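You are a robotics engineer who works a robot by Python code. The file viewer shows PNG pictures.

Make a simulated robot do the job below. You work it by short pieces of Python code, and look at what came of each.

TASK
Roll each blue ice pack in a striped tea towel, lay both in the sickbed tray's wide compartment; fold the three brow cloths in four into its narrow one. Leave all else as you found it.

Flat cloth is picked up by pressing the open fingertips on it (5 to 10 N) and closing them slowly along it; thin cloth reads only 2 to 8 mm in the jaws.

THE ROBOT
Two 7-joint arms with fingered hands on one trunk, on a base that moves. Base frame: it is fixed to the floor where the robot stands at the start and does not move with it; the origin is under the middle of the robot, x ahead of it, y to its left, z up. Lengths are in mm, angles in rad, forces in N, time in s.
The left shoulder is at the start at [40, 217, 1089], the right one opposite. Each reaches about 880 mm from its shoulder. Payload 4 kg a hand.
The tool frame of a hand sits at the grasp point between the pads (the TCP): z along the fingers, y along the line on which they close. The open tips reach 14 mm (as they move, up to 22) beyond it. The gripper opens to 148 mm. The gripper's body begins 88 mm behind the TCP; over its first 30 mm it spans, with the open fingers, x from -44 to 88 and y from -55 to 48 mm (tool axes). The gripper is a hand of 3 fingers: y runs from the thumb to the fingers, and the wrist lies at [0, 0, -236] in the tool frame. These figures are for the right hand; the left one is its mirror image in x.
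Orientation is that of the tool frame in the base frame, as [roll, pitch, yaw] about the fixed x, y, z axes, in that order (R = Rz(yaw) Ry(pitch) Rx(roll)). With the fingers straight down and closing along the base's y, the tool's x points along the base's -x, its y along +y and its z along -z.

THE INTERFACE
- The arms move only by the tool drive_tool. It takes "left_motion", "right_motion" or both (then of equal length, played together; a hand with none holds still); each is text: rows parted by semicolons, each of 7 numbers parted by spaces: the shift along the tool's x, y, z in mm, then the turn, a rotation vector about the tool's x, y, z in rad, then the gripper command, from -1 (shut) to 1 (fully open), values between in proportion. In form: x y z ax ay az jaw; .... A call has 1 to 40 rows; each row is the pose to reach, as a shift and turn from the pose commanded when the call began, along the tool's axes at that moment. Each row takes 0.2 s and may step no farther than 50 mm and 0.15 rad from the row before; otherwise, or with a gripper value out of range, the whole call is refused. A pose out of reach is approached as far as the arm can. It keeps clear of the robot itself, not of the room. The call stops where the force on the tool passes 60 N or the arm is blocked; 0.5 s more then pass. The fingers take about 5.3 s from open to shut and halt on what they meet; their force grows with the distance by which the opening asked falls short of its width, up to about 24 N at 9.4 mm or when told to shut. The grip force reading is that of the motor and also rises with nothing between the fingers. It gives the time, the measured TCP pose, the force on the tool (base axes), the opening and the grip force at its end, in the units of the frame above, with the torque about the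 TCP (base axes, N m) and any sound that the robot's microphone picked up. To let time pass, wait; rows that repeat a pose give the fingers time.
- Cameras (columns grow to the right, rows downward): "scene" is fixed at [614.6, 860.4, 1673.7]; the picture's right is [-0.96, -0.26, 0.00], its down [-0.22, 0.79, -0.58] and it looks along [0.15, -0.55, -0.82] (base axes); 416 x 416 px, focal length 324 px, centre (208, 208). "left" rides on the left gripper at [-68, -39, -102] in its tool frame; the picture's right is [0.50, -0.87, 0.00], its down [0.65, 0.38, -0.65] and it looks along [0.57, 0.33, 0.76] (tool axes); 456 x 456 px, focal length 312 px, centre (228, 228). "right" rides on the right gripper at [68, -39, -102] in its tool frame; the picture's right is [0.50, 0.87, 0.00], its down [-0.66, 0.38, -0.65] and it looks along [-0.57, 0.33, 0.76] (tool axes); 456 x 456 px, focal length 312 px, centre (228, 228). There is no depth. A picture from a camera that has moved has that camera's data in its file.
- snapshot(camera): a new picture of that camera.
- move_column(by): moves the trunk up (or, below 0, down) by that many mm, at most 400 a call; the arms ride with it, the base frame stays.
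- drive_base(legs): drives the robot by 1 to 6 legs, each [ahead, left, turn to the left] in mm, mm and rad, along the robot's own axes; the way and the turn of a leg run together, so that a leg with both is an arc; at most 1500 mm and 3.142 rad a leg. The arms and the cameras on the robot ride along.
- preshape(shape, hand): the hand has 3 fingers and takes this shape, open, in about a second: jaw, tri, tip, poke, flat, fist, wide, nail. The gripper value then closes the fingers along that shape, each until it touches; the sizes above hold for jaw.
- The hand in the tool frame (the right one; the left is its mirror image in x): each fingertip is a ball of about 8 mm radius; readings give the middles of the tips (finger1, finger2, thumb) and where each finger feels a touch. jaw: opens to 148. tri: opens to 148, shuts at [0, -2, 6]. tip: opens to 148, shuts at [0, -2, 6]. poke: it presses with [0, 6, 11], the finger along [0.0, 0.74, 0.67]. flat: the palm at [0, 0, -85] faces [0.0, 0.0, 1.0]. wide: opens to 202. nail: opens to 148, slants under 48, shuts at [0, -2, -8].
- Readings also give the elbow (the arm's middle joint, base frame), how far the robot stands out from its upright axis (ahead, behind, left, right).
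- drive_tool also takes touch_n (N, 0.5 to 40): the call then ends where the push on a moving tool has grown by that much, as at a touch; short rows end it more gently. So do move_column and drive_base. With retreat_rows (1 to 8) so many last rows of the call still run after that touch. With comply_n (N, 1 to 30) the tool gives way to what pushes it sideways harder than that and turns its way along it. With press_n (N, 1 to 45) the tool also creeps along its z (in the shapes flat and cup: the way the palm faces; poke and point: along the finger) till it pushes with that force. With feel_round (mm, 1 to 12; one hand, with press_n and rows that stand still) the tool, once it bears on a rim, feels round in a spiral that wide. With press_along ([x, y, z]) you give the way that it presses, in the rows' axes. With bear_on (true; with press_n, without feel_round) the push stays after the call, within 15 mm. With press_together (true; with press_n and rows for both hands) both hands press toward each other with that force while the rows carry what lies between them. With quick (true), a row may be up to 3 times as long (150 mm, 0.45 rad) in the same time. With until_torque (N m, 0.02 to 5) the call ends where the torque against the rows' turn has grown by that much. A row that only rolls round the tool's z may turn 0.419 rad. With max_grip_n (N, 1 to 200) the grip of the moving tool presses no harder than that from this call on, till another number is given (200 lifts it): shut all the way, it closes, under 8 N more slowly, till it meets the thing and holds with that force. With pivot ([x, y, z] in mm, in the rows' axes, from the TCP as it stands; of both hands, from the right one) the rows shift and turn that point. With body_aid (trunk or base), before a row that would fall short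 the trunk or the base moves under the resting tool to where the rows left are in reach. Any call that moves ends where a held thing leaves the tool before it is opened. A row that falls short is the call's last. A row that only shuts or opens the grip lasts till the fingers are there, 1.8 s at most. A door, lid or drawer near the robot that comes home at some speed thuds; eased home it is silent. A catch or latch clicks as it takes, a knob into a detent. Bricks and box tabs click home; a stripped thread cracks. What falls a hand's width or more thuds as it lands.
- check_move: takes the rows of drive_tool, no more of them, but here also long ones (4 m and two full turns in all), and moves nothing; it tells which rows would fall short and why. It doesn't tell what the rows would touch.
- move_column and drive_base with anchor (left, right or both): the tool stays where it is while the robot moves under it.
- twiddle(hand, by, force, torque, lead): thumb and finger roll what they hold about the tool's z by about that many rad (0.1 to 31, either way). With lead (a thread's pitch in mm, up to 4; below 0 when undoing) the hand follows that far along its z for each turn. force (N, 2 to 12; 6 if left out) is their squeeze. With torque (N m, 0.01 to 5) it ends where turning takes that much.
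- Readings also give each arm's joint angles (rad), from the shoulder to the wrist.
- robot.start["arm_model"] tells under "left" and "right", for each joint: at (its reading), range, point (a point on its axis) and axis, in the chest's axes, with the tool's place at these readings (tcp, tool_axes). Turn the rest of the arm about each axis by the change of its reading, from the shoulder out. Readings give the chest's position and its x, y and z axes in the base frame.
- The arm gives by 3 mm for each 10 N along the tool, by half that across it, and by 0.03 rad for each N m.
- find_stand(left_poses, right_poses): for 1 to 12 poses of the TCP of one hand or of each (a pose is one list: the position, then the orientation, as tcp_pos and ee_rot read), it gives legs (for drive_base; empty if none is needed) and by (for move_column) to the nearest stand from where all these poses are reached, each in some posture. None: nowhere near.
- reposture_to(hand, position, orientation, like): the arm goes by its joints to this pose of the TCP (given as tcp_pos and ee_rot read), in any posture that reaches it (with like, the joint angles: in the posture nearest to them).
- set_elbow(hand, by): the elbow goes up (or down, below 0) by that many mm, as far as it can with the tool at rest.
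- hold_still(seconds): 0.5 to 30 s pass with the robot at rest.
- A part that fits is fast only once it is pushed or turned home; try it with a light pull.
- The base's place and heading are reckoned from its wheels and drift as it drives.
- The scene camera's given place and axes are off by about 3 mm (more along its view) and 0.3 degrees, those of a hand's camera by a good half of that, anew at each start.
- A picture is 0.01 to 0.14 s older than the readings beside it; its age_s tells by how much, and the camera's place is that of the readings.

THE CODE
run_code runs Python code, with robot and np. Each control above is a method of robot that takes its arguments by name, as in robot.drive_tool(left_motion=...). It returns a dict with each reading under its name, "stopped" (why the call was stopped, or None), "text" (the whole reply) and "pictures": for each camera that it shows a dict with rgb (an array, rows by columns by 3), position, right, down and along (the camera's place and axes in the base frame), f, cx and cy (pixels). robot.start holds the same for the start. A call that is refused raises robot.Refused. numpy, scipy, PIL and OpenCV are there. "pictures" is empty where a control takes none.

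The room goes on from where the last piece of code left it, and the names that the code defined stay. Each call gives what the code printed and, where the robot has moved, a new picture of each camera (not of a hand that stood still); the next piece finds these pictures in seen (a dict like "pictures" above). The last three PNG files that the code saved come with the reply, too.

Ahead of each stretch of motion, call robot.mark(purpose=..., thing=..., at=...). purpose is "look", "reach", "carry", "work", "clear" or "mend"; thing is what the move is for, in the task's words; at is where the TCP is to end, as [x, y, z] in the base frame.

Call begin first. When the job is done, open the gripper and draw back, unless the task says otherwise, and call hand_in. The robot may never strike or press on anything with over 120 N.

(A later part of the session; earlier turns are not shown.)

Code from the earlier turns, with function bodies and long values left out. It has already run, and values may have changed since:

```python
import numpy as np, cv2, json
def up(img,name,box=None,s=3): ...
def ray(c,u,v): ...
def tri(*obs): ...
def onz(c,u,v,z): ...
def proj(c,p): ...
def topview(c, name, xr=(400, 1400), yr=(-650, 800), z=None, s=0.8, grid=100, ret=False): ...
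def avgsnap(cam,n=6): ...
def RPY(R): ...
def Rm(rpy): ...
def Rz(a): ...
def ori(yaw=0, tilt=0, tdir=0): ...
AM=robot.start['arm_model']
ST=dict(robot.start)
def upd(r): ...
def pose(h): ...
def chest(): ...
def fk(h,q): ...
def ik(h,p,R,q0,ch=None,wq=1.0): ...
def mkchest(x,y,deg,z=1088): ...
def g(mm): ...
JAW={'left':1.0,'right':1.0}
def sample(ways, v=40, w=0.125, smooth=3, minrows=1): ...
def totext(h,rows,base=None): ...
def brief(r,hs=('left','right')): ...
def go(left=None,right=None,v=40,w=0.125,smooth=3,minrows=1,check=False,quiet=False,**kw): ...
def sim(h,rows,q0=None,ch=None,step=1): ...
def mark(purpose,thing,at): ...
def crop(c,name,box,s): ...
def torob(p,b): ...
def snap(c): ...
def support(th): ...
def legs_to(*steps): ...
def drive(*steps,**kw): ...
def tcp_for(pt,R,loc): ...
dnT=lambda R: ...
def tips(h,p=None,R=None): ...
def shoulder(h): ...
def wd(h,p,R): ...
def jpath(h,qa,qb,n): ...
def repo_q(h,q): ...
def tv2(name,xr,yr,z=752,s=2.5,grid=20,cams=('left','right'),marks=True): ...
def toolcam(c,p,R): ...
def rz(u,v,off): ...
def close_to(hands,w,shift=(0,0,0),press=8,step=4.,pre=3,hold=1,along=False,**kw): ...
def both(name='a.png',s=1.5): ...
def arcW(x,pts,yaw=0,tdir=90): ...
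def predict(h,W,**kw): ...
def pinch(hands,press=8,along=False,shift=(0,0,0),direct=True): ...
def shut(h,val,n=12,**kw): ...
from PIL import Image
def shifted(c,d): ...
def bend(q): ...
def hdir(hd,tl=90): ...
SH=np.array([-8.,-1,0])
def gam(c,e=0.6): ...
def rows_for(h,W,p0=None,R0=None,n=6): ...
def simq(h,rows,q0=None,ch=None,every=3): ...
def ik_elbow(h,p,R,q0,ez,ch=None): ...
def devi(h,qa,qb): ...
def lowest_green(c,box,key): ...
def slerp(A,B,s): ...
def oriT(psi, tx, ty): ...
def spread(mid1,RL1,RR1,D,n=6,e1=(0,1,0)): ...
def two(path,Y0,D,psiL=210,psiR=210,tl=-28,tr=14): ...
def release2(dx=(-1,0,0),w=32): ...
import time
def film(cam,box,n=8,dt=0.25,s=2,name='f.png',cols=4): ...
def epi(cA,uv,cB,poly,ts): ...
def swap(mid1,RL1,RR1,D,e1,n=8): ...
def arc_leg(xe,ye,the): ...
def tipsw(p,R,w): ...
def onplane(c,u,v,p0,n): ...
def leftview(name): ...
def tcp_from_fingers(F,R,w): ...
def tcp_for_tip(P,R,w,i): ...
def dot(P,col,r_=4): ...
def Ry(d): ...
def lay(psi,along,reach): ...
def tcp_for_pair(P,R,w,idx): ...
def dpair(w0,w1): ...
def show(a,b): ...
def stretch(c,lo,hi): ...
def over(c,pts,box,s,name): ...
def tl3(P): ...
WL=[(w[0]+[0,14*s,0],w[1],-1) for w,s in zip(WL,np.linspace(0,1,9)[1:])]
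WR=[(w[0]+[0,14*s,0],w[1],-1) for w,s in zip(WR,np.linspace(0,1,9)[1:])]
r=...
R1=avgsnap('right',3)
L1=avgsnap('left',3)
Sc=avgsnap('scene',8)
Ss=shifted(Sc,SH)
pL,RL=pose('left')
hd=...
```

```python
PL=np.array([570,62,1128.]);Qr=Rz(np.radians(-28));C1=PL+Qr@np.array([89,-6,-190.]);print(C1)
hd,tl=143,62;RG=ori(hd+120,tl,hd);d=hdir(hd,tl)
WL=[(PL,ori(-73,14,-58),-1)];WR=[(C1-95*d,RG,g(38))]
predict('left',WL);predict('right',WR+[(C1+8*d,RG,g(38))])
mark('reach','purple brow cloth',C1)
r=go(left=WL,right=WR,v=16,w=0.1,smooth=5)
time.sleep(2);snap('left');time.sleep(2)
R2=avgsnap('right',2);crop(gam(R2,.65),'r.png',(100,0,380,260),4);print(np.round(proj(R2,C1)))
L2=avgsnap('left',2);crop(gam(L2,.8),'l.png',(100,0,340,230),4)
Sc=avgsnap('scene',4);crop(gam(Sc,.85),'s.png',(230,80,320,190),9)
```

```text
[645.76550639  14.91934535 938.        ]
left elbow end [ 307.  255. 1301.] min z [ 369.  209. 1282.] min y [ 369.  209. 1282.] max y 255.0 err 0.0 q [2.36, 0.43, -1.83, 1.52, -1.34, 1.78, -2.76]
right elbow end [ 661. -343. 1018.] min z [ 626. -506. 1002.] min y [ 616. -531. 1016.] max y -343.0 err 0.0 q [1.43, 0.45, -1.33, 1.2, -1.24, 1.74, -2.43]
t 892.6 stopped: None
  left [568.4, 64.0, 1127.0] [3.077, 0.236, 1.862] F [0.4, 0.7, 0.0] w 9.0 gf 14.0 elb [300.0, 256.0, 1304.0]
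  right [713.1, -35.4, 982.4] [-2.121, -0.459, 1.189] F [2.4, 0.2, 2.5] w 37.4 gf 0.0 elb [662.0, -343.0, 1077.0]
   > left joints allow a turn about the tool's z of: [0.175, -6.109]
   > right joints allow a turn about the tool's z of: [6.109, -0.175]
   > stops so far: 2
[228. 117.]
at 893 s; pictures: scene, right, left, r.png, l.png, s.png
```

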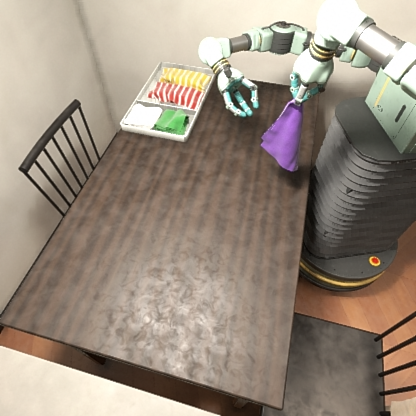

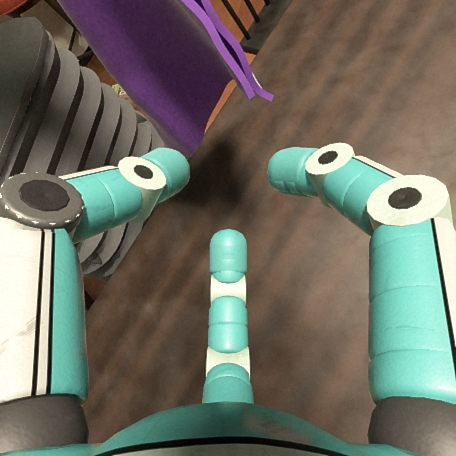

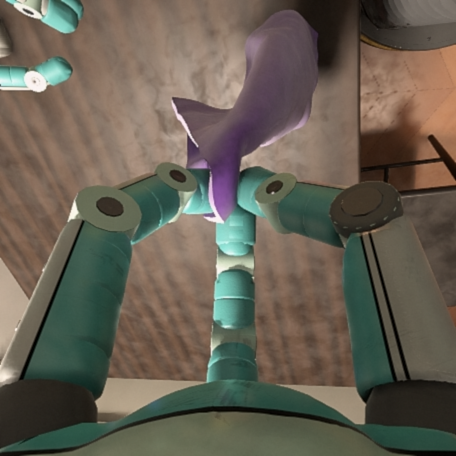

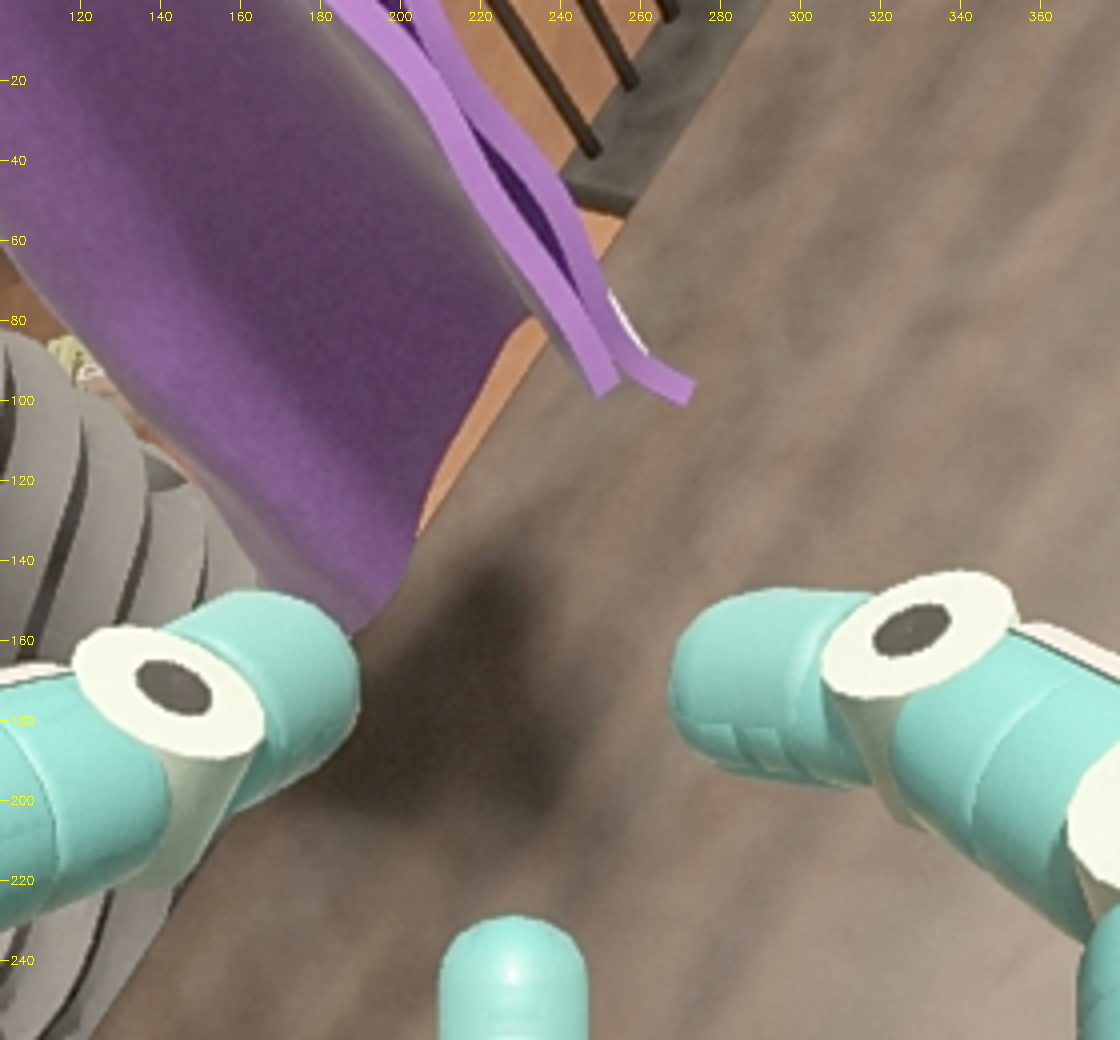

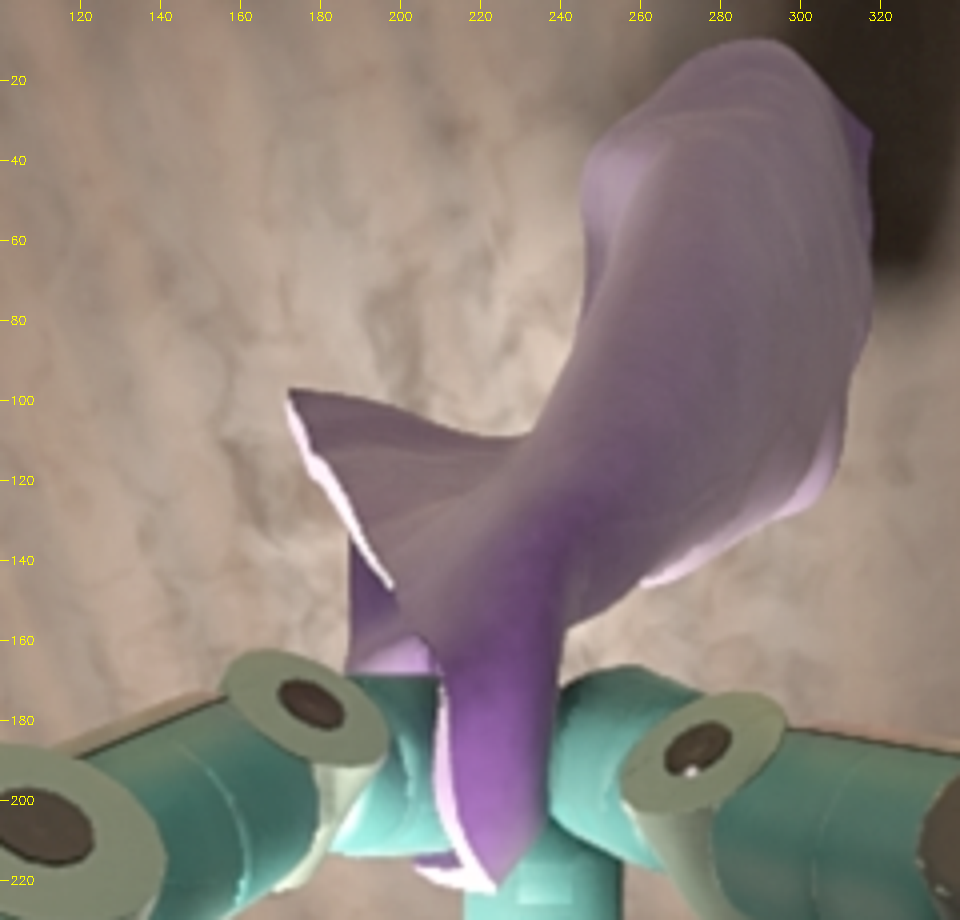

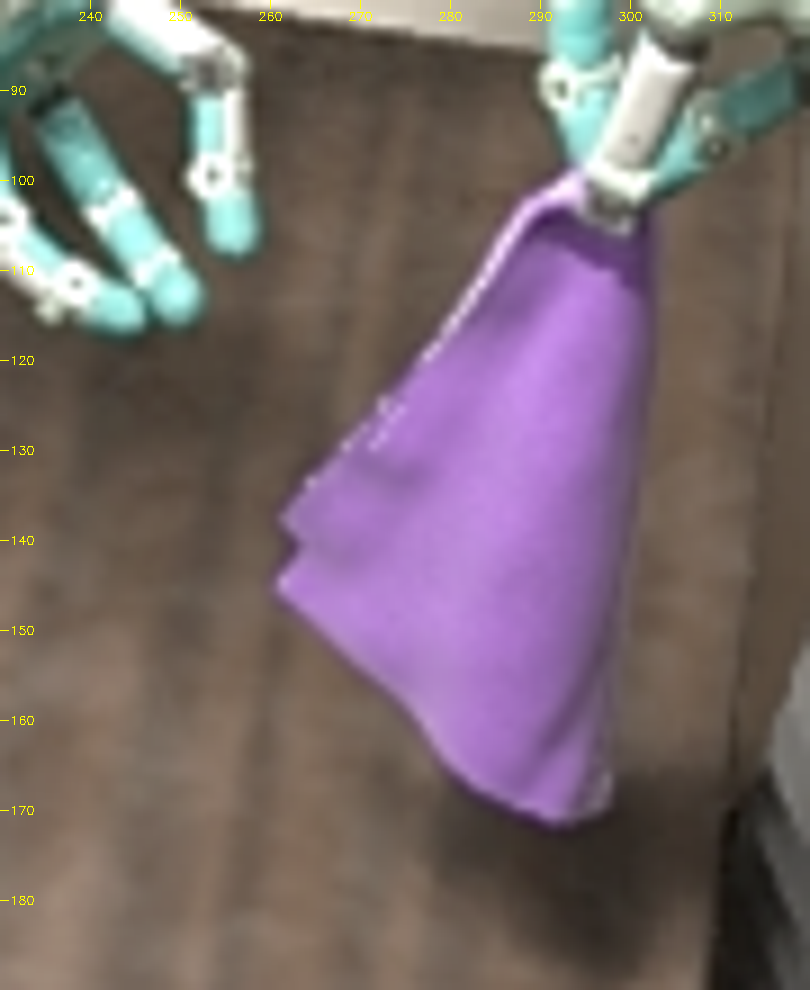

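```python
upd(robot.hold_still(seconds=3))
S_=[]
for i in range(5):
    upd(robot.hold_still(seconds=0.6));S_.append((snap('right'),snap('left'),snap('scene')))
def strip(cs,box,s): return np.concatenate([np.array(Image.fromarray(gam(c,.7)['rgb']).crop(box).resize((int((box[2]-box[0])*s),int((box[3]-box[1])*s)),Image.BICUBIC)) for c in cs],1)
a=strip([x[0] for x in S_],(200,50,300,150),2.4);b=strip([x[1] for x in S_],(140,50,240,150),2.4)
Image.fromarray(np.concatenate([a,b],0)).save('f.png')
R2,L2,Sc=S_[-1]
crop(gam(R2,.65),'r.png',(190,30,310,150),8)
Sc=avgsnap('scene',6);crop(gam(Sc,.85),'s.png',(250,120,290,160),20)
```

```text
at 899 s; pictures: scene, f.png, r.png, s.png
```

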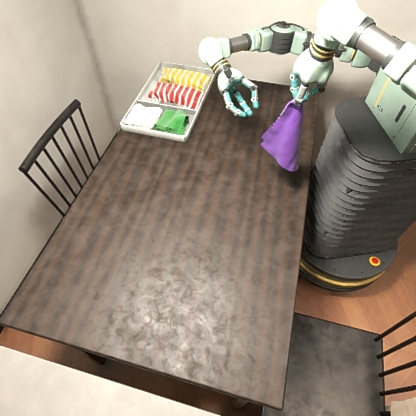

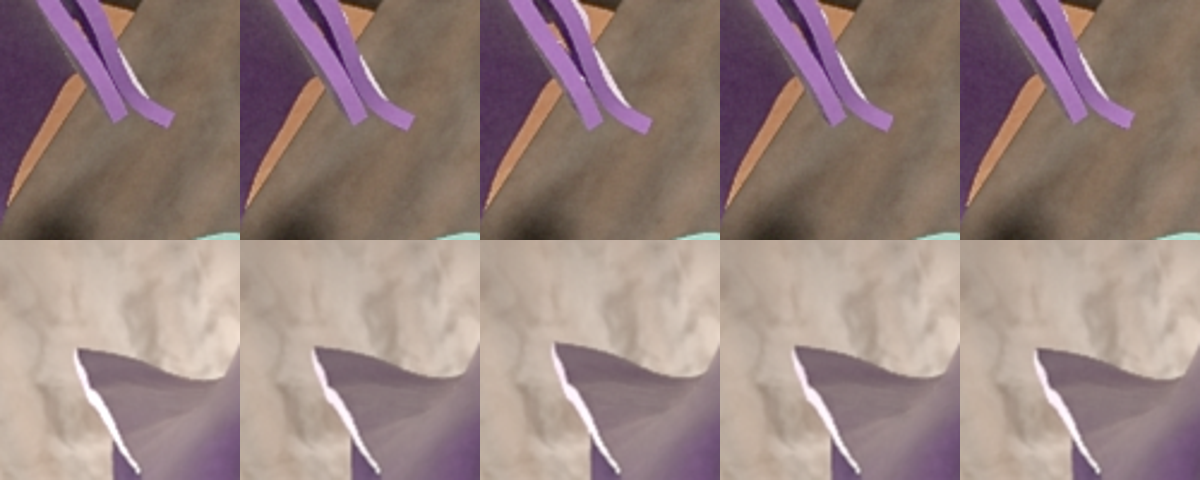

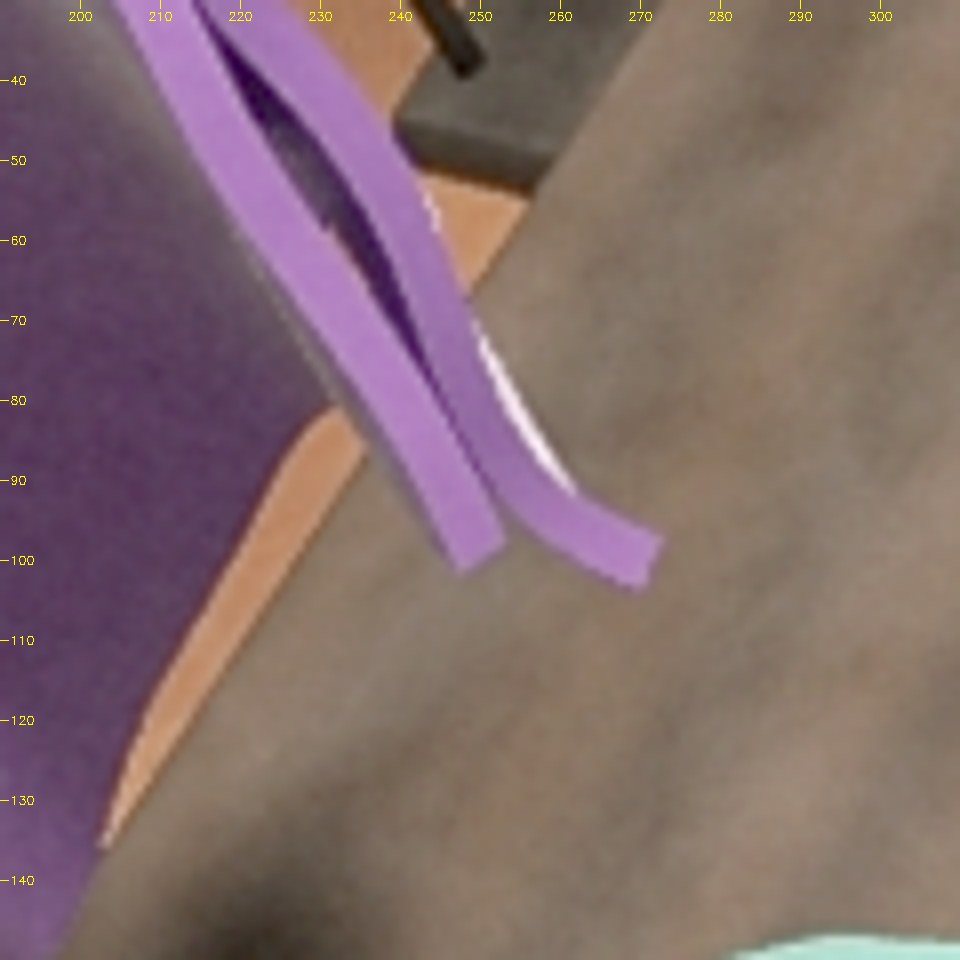

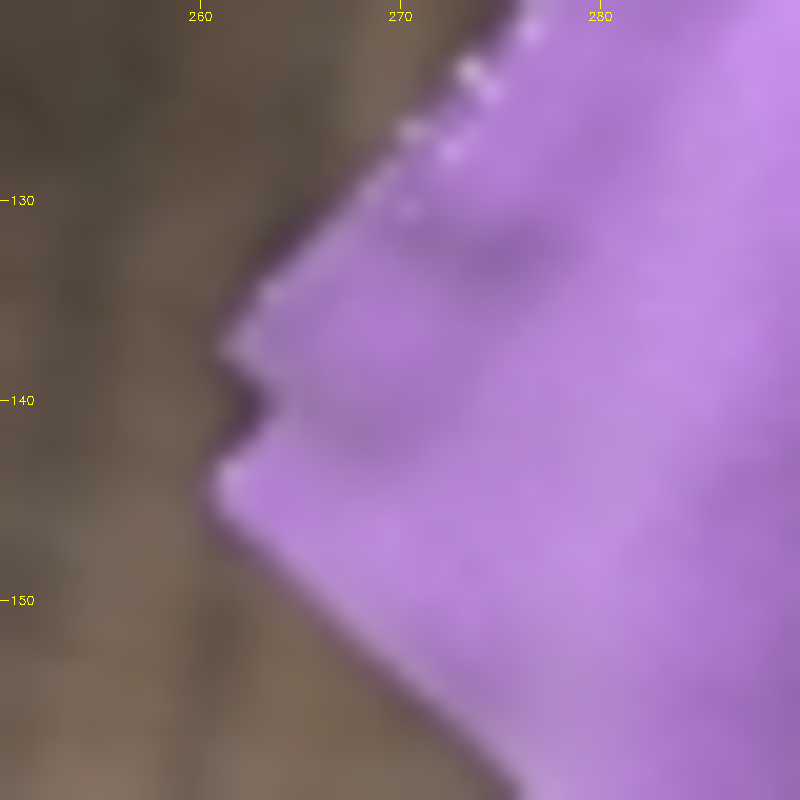

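```python
Ss=shifted(Sc,SH);p,R=pose('right')
crop(gam(L2,.8),'l.png',(155,75,235,175),9)
c1=tri((R2,250.3,99.7),(L2,171.8,95.5));print('C1',c1,tl3(c1[0]))
c1s=tri((R2,250.3,99.7),(Ss,260.8,137.3));print('C1 scene',c1s,tl3(c1s[0]))
c2=tri((R2,271.5,100.5),(Ss,260.3,145));print('C2',c2,tl3(c2[0]))
for uv in ((241,84),(226,62),(212,38)):
    q=epi(R2,uv,Ss,[(260.8,137.3),(268,129.5),(276,121),(281,114)],np.arange(120,350,.5));print('e1',uv,q,tl3(q[0]))
for uv in ((257,93),(249,79),(242,62),(233,47)):
    q=epi(R2,uv,Ss,[(260.3,145),(264,140),(270.5,130.5),(274.5,124.5),(278,119)],np.arange(120,350,.5));print('e2',uv,q,tl3(q[0]))
n=tri((R2,254,95),(Ss,263.8,140.2));print('notch',n,tl3(n[0]))
print(ST['right_fingertips'],ST['right_joint angles'])
```

```text
C1 (array([650.6,  31.2, 935.3]), [0.7, 0.7]) [ 14.    7.2 101.4]
C1 scene (array([650.5,  33.5, 932.7]), [1.7, 1.7]) [ 14.8   9.4 103.9]
C2 (array([647.6,  47.9, 911.3]), [0.7, 0.7]) [ 16.3  26.2 123.6]
e1 (241, 84) (array([645.8,  34.8, 944.9]), np.float64(0.0)) [ 19.7  -2.6 102.2]
e1 (226, 62) (array([639.9,  37.2, 959.2]), np.float64(0.1)) [ 26.  -16.9 101. ]
e1 (212, 38) (array([634.6,  40.4, 972.5]), np.float64(0.1)) [ 32.8 -29.9 100.2]
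e2 (257, 93) (array([642.4,  43.4, 923.6]), np.float64(0.0)) [ 16.3  12.9 119.2]
e2 (249, 79) (array([639. ,  45.3, 934.1]), np.float64(0.0)) [ 21.4   3.  117.7]
e2 (242, 62) (array([636.2,  48.6, 944.9]), np.float64(0.0)) [ 27.9  -6.5 116.3]
e2 (233, 47) (array([633.3,  50. , 955.1]), np.float64(0.0)) [ 32.6 -15.9 114.3]
notch (array([641.3,  40. , 925.8]), [1.5, 1.5]) [ 14.1  10.  117.1]
[[23.4, 14.4, 6.1], [-23.6, 13.6, 6.0], [0.0, -27.2, 6.3]] [1.613, 0.461, -1.524, 0.867, -1.218, 2.103, -2.805]
at 899 s; pictures: l.png
```

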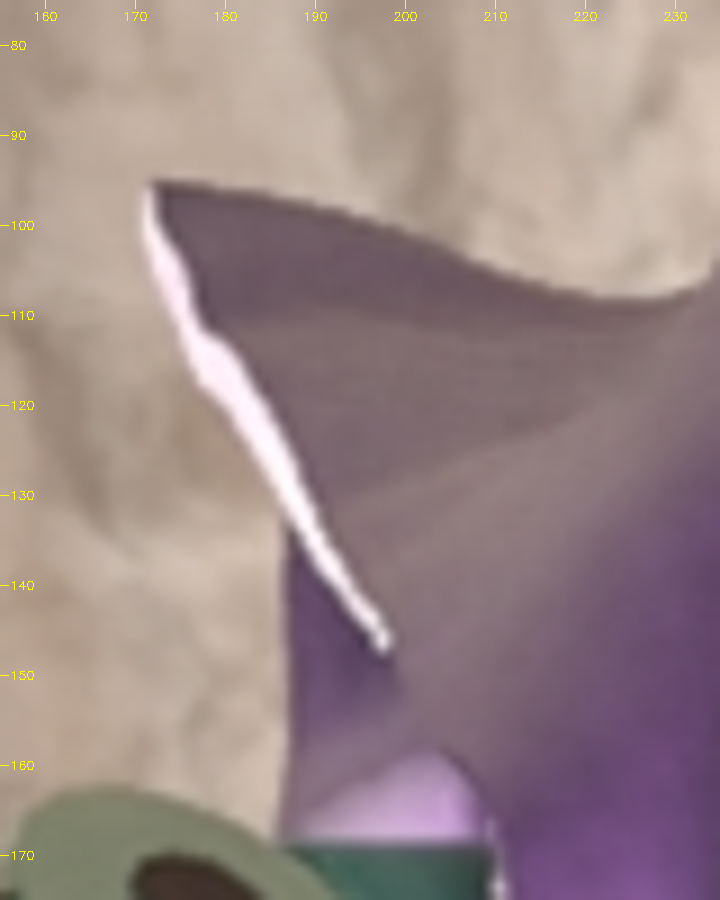

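```python
G=p+R@np.array([18,-4.5,106.5]);print(G)
W=[(G-38*R[:,2],R,g(36))];predict('right',W+[(G,R,g(36))])
mark('reach','purple brow cloth',G)
r=go(right=W,v=20,smooth=2)
R3=avgsnap('right',2);L3=avgsnap('left',2);crop(gam(R3,.65),'r.png',(150,70,310,230),6);crop(gam(L3,.8),'l.png',(80,20,240,180),6)
print(np.round(proj(R3,c1[0]),1),np.round(proj(R3,c2[0]),1))
```

```text
[641.04994388  35.40343544 943.59815242]
right elbow end [ 663. -328. 1038.] min z [ 663. -328. 1038.] min y [ 664. -338. 1072.] max y -328.0 err 0.0 q [1.5, 0.41, -1.43, 1.15, -1.14, 1.71, -2.45]
t 900.6 stopped: None
  right [667.3, 15.9, 961.7] [-2.121, -0.456, 1.19] F [1.8, -0.1, 2.9] w 35.4 gf 0.0 elb [662.0, -334.0, 1054.0]
   > right joints allow a turn about the tool's z of: [6.109, -0.349]
   > stops so far: 2
[245.6 184.7] [274.2 174.5]
at 901 s; pictures: scene, right, r.png, l.png
```

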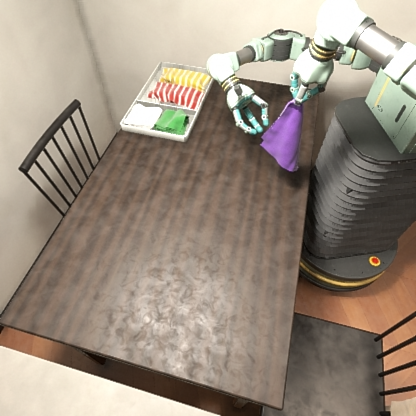

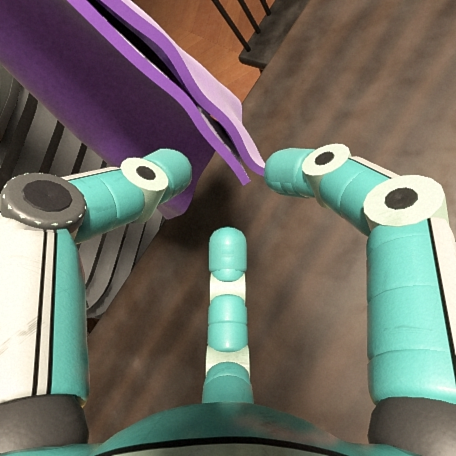

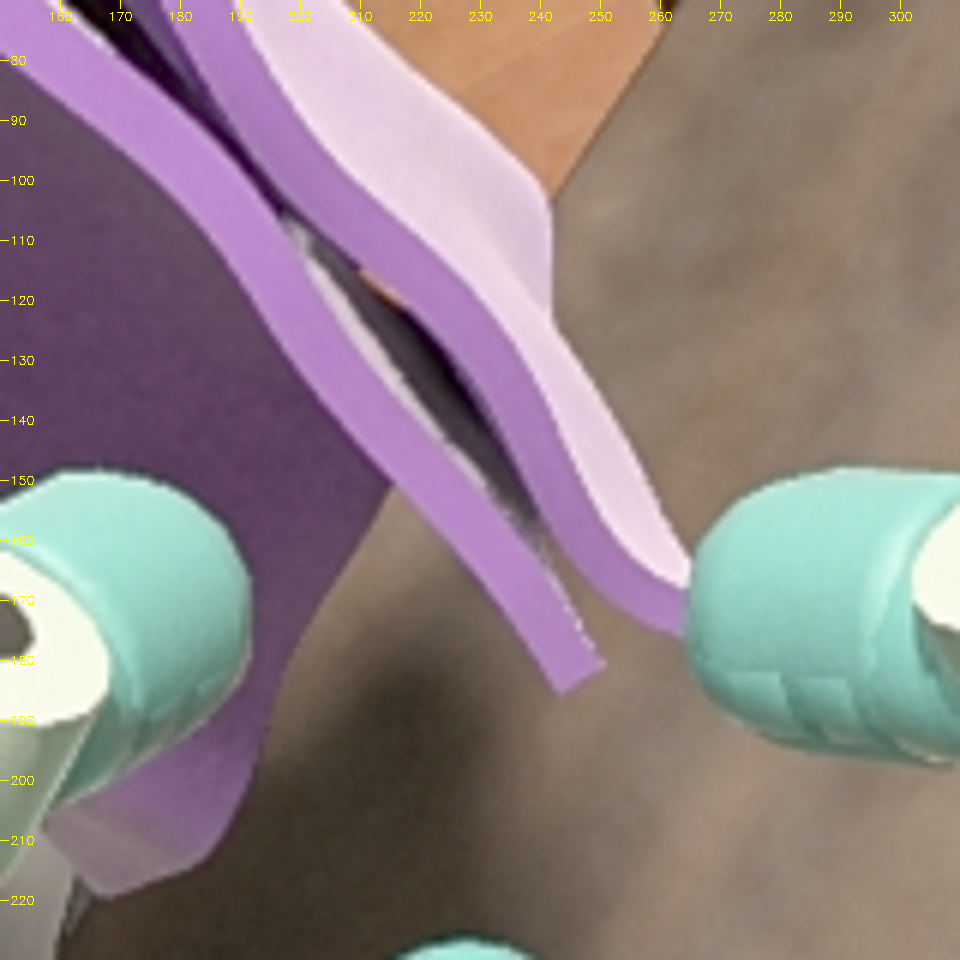

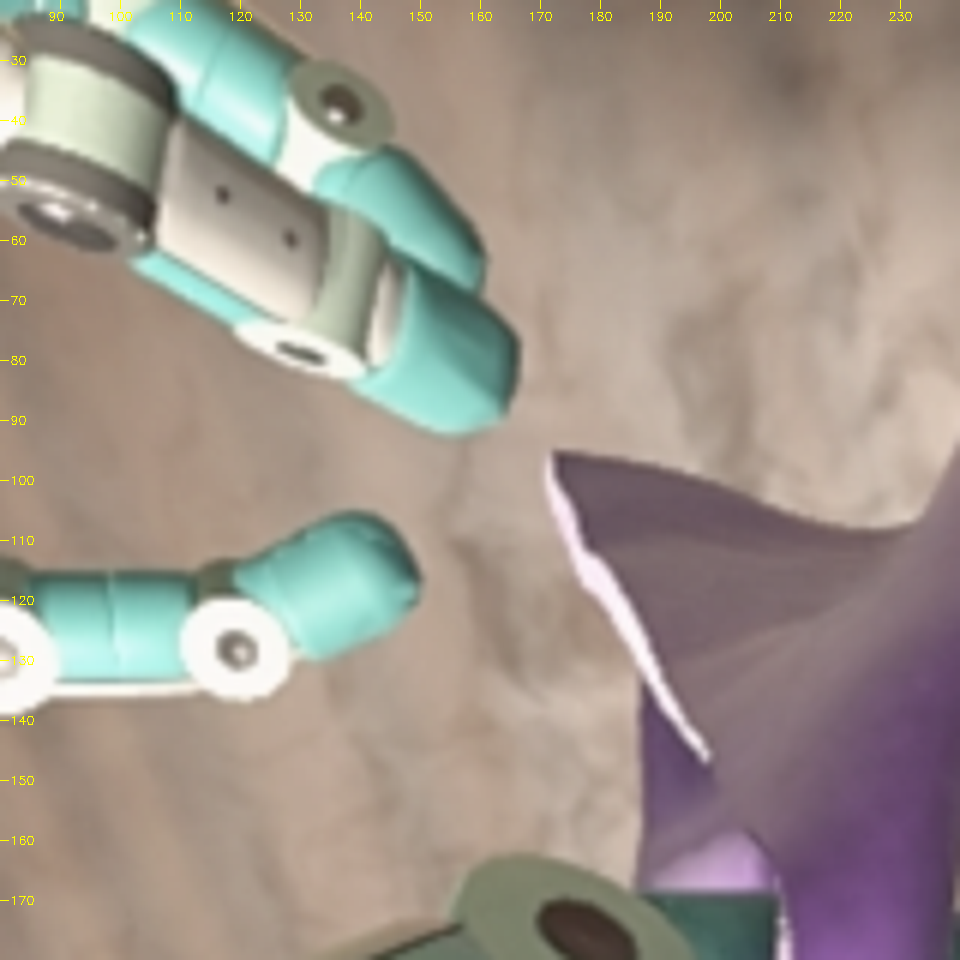

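```python
p,R=pose('right')
ca=tri((R2,250.3,99.7),(R3,247.2,183));cb=tri((R3,247.2,183),(L3,172,95.3));print(ca,tl3(ca[0]),cb,tl3(cb[0]))
cm=(tl3(ca[0])+tl3(cb[0]))/2
G=p+R@(cm+np.array([.46*13,-.89*13,0])-2*np.array([.87,.5,0])+[0,0,5]);print(G,tl3(G))
mark('reach','purple brow cloth',G)
r=go(right=[(G,R,g(33))],v=13,smooth=2)
R4=avgsnap('right',2);crop(gam(R4,.65),'r4.png',(130,110,330,290),5)
if not r['stopped']:
    r=shut('right',-1,n=5,max_grip_n=14)
    R5=avgsnap('right',2);crop(gam(R5,.65),'r.png',(130,110,330,290),5)
    L5=avgsnap('left',2);crop(gam(L5,.8),'l.png',(100,30,260,190),6)
```

```text
(array([650. ,  32.5, 934.2]), [0.2, 0.2]) [-4.  12.8 33.9] (array([650.5,  31.5, 934.7]), [0.9, 0.9]) [-4.5 12.6 32.8]
[640.31105467  36.25883196 943.59325289] [-0.   0.1 38.4]
t 902.7 stopped: None
  right [641.3, 35.1, 943.4] [-2.119, -0.456, 1.189] F [1.8, 0.2, 2.7] w 32.8 gf 0.0 elb [661.0, -332.0, 1038.0]
   > right joints allow a turn about the tool's z of: [5.934, -0.524]
   > stops so far: 2
t 905.6 stopped: None
  right [640.8, 35.3, 943.4] [-2.121, -0.455, 1.19] F [1.4, 0.6, 3.7] w 16.5 gf 14.0 elb [661.0, -332.0, 1038.0]
   > right joints allow a turn about the tool's z of: [5.934, -0.524]
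   > stops so far: 2
[[8.7, 5.8, 2.2], [-9.5, 4.7, 3.5], [0.2, -11.6, 3.8]]
at 906 s; pictures: scene, right, r4.png, r.png, l.png
```

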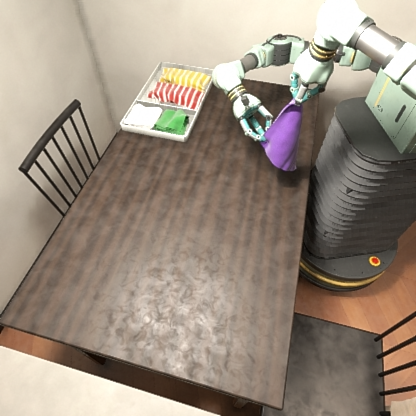

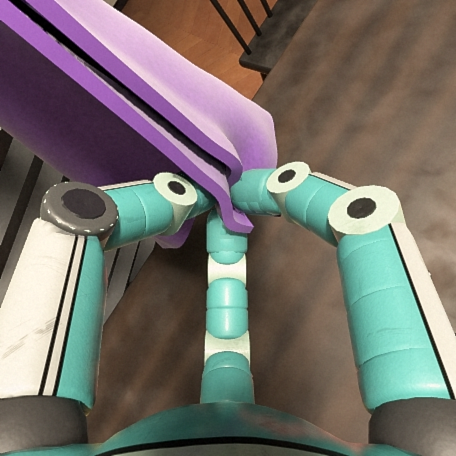

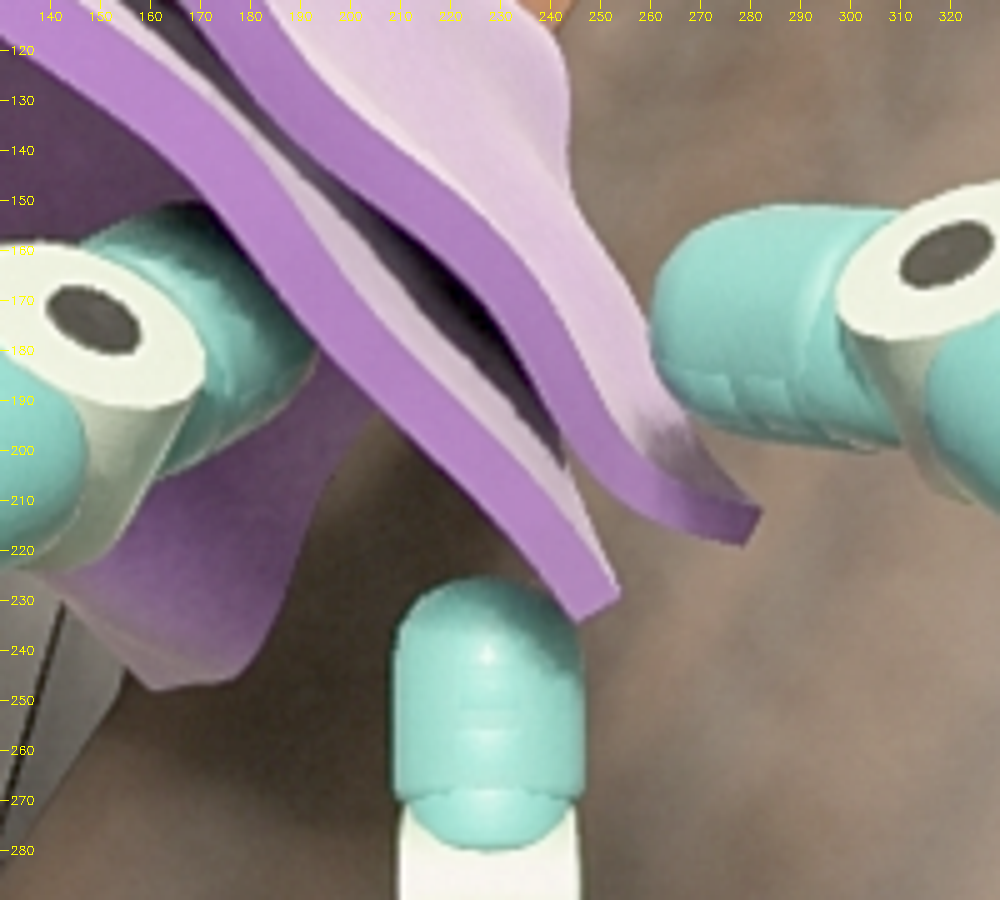

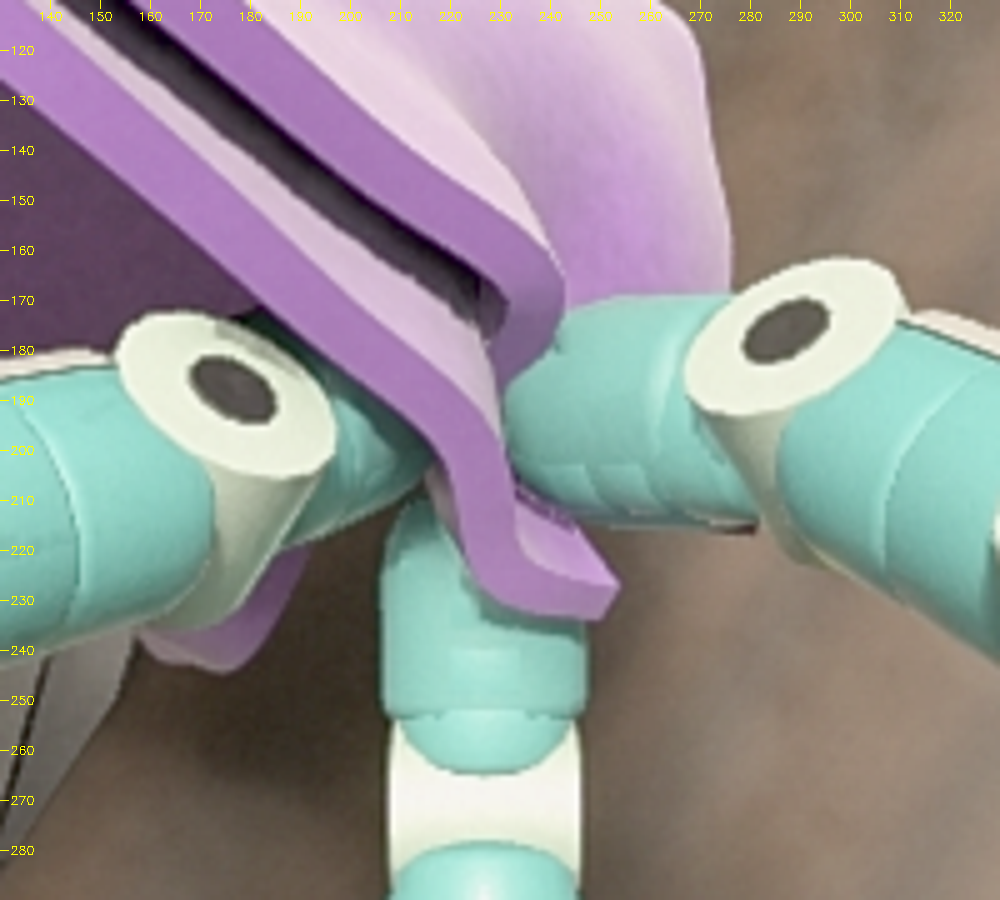

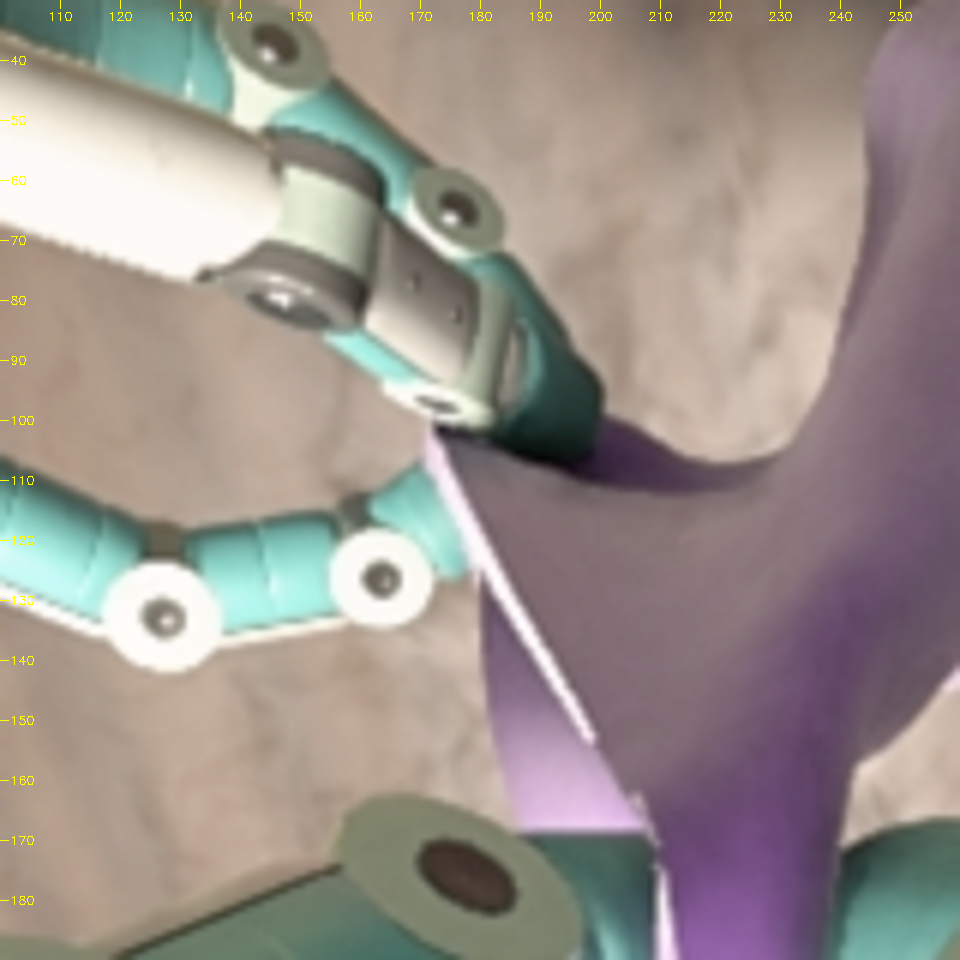

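```python
p,R=pose('right');f1=R@np.array([.866,.5,0]);zt=R[:,2]
rows=[(p-2*f1,R,g(22)),(p-3*f1-2*zt,R,g(22)),(p-4*f1-5*zt,R,g(22)),(p-5*f1-7*zt,R,g(22)),(p-5*f1-7*zt,R,g(22))]
mark('mend','purple brow cloth',rows[-1][0])
r=upd(robot.drive_tool(right_motion=totext('right',rows)));JAW['right']=g(22);brief(r,['right']);print(ST['right_fingertips'])
upd(robot.hold_still(seconds=1.0))
R6=avgsnap('right',2);crop(gam(R6,.65),'r.png',(150,120,310,260),6.5)
L6=avgsnap('left',2);crop(gam(L6,.8),'l.png',(120,50,240,170),7)
Sc=avgsnap('scene',6);crop(gam(Sc,.85),'s.png',(245,115,290,160),18)
```

```text
t 907.2 stopped: None
  right [642.9, 27.9, 946.2] [-2.121, -0.455, 1.19] F [1.8, 0.7, 2.5] w 21.3 gf 0.0 elb [661.0, -338.0, 1039.0]
   > right joints allow a turn about the tool's z of: [5.934, -0.524]
   > stops so far: 2
[[16.5, 9.7, 6.5], [-16.8, 10.1, 6.0], [-0.1, -19.3, 5.7]]
at 909 s; pictures: scene, right, r.png, l.png, s.png
```

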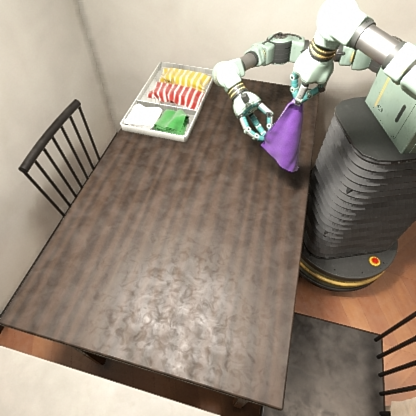

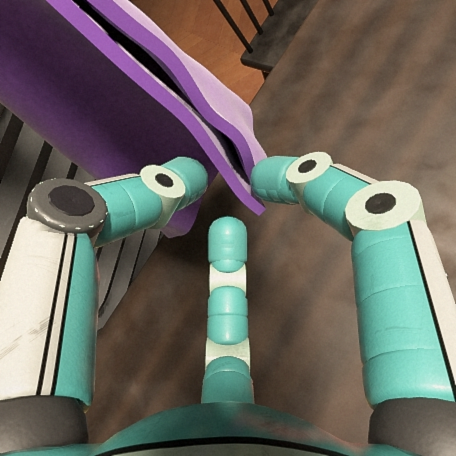

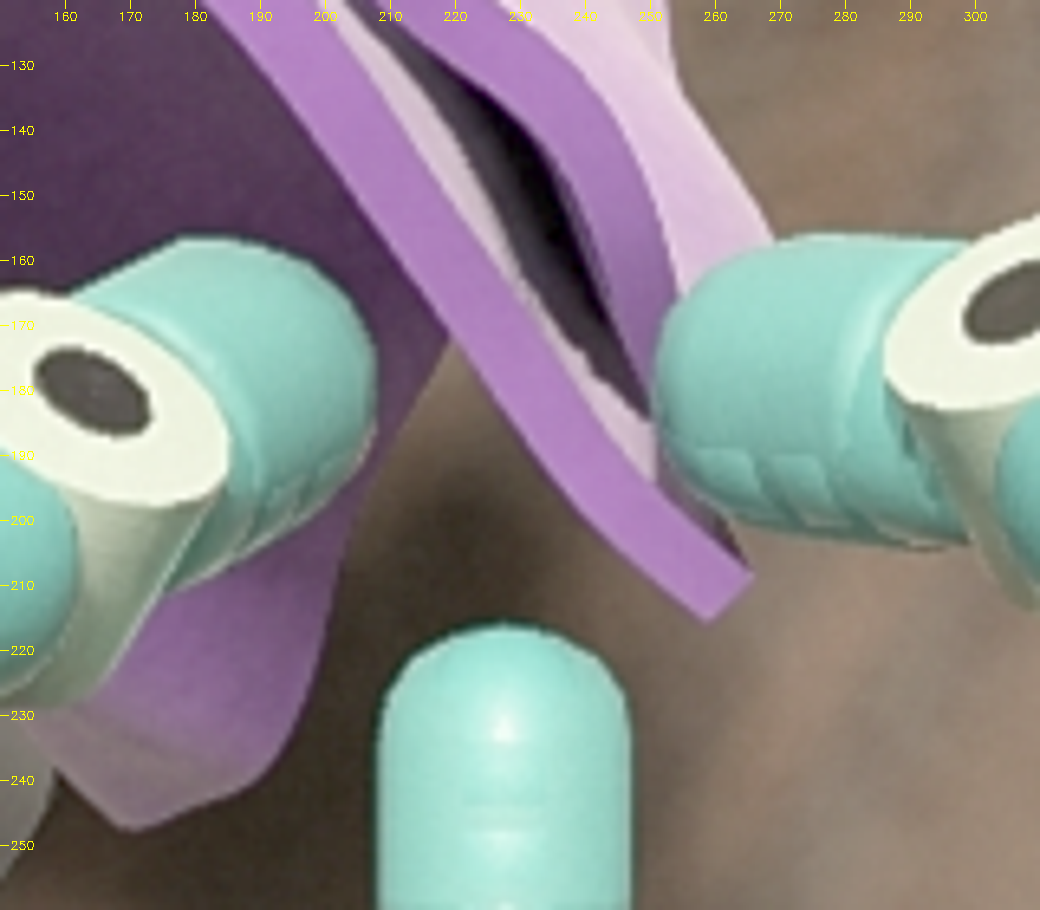

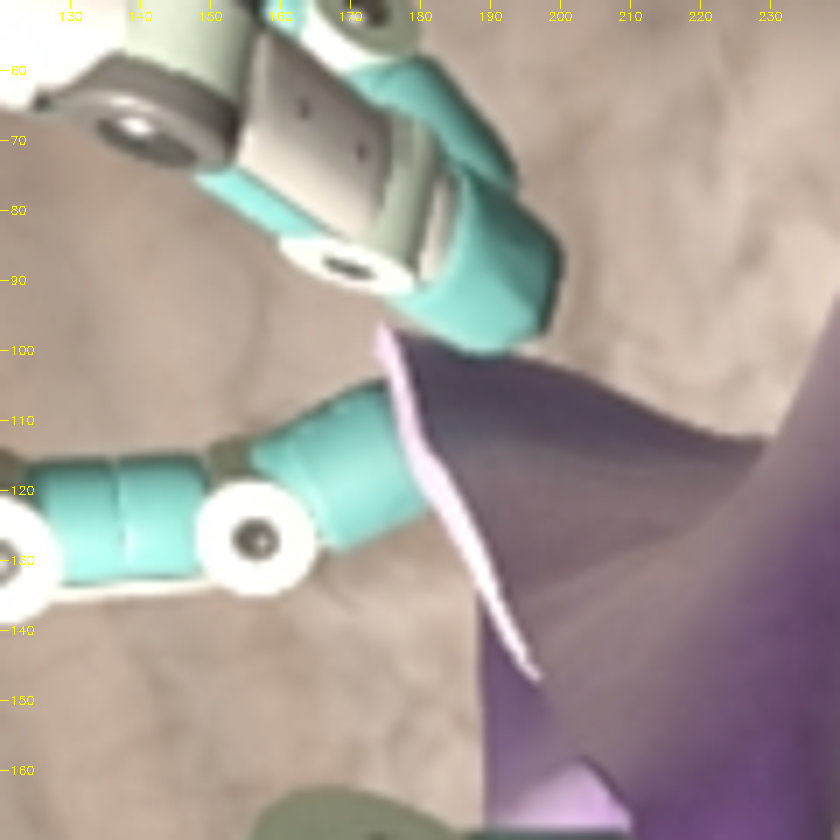

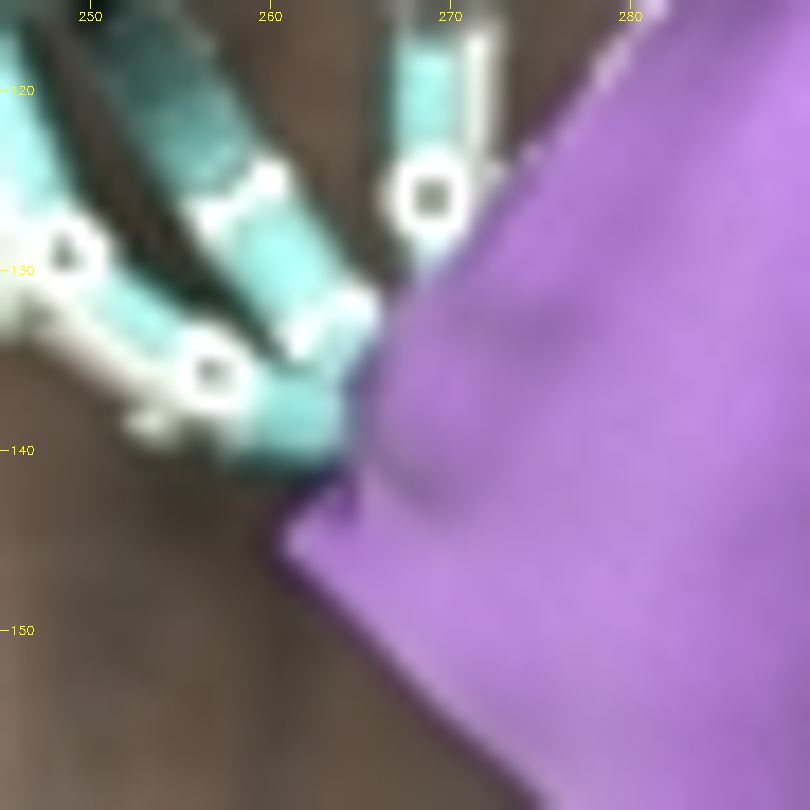

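```python
p,R=pose('right');f1=R@np.array([.866,.5,0]);ea=R@np.array([.5,-.866,0]);zt=R[:,2]
def laz(P): d_=np.array(P)-p;return np.round([d_@f1,d_@ea,d_@zt],1)
k=tri((R6,262,212),(L6,175,96.5));print('tip',k,laz(k[0]))
def atz(c,u,v,z):
    o,dd=ray(c,u,v);t=(z-(o-p)@zt)/(dd@zt);return o+t*dd
z1=laz(k[0])[2]
for uv in ((243,196),(228,173),(210,147),(192,123)): print('C1',uv,laz(atz(R6,*uv,z1)))
for uv in ((249,172),(246,153),(238,137),(220,123)): print('C2',uv,laz(atz(R6,*uv,18)),np.round(proj(shifted(Sc,SH),atz(R6,*uv,18)),1))
print([laz(t) for t in tips('right')],[np.round(proj(R6,t),1) for t in tips('right')])
over(shifted(Sc,SH),list(tips('right')),(245,115,290,160),18,'s.png')
```

```text
tip (array([648.6,  33.4, 932.3]), [1.1, 1.1]) [  8.1 -13.6   5.5]
C1 (243, 196) [ 5.9 -1.3  5.5]
C1 (228, 173) [ 6.  11.4  5.5]
C1 (210, 147) [ 5.8 24.4  5.5]
C1 (192, 123) [ 5.1 35.3  5.5]
C2 (249, 172) [10.5  0.8 18. ] [265.3 139. ]
C2 (246, 153) [13.6  9.5 18. ] [265.8 138.3]
C2 (238, 137) [14.2 17.4 18. ] [266.8 137.4]
C2 (220, 123) [10.8 26.1 18. ] [268.8 135.8]
[array([19.2, -0.1,  6.5]), array([ -9.5, -17.1,   5.9]), array([-9.7, 16.7,  5.7])] [array([270.4, 179.1]), array([229.9, 233.4]), array([187.7, 179.8])]
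at 909 s; pictures: s.png
```

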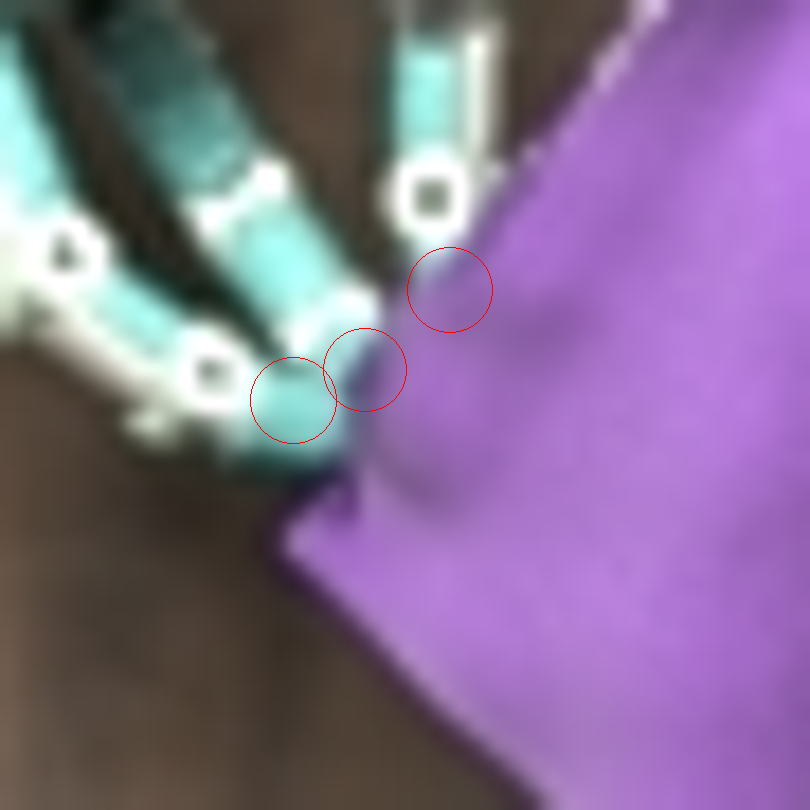

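```python
def P3(l,a,z): return p+l*f1+a*ea+z*zt
rows=[(P3(*x),R,g(22)) for x in ((-1.5,2.5,1),(-3,4.5,2),(-4,5,3.5),(-4,5,6),(-4,5,8.5),(-4,5,11),(-4,5,13))]
mark('mend','purple brow cloth',rows[-1][0])
r=upd(robot.drive_tool(right_motion=totext('right',rows)));brief(r,['right'])
R7=avgsnap('right',2);crop(gam(R7,.65),'r.png',(150,120,310,260),6.5)
L7=avgsnap('left',2);crop(gam(L7,.8),'l.png',(120,50,240,170),7)
Sc=avgsnap('scene',6);crop(gam(Sc,.85),'s.png',(245,115,290,160),18)
```

```text
t 910.6 stopped: None
  right [629.6, 32.6, 945.1] [-2.121, -0.454, 1.19] F [2.5, 0.5, 2.9] w 21.1 gf 0.0 elb [661.0, -341.0, 1041.0]
   > right joints allow a turn about the tool's z of: [5.934, -0.524]
   > stops so far: 2
at 911 s; pictures: scene, right, r.png, l.png, s.png
```

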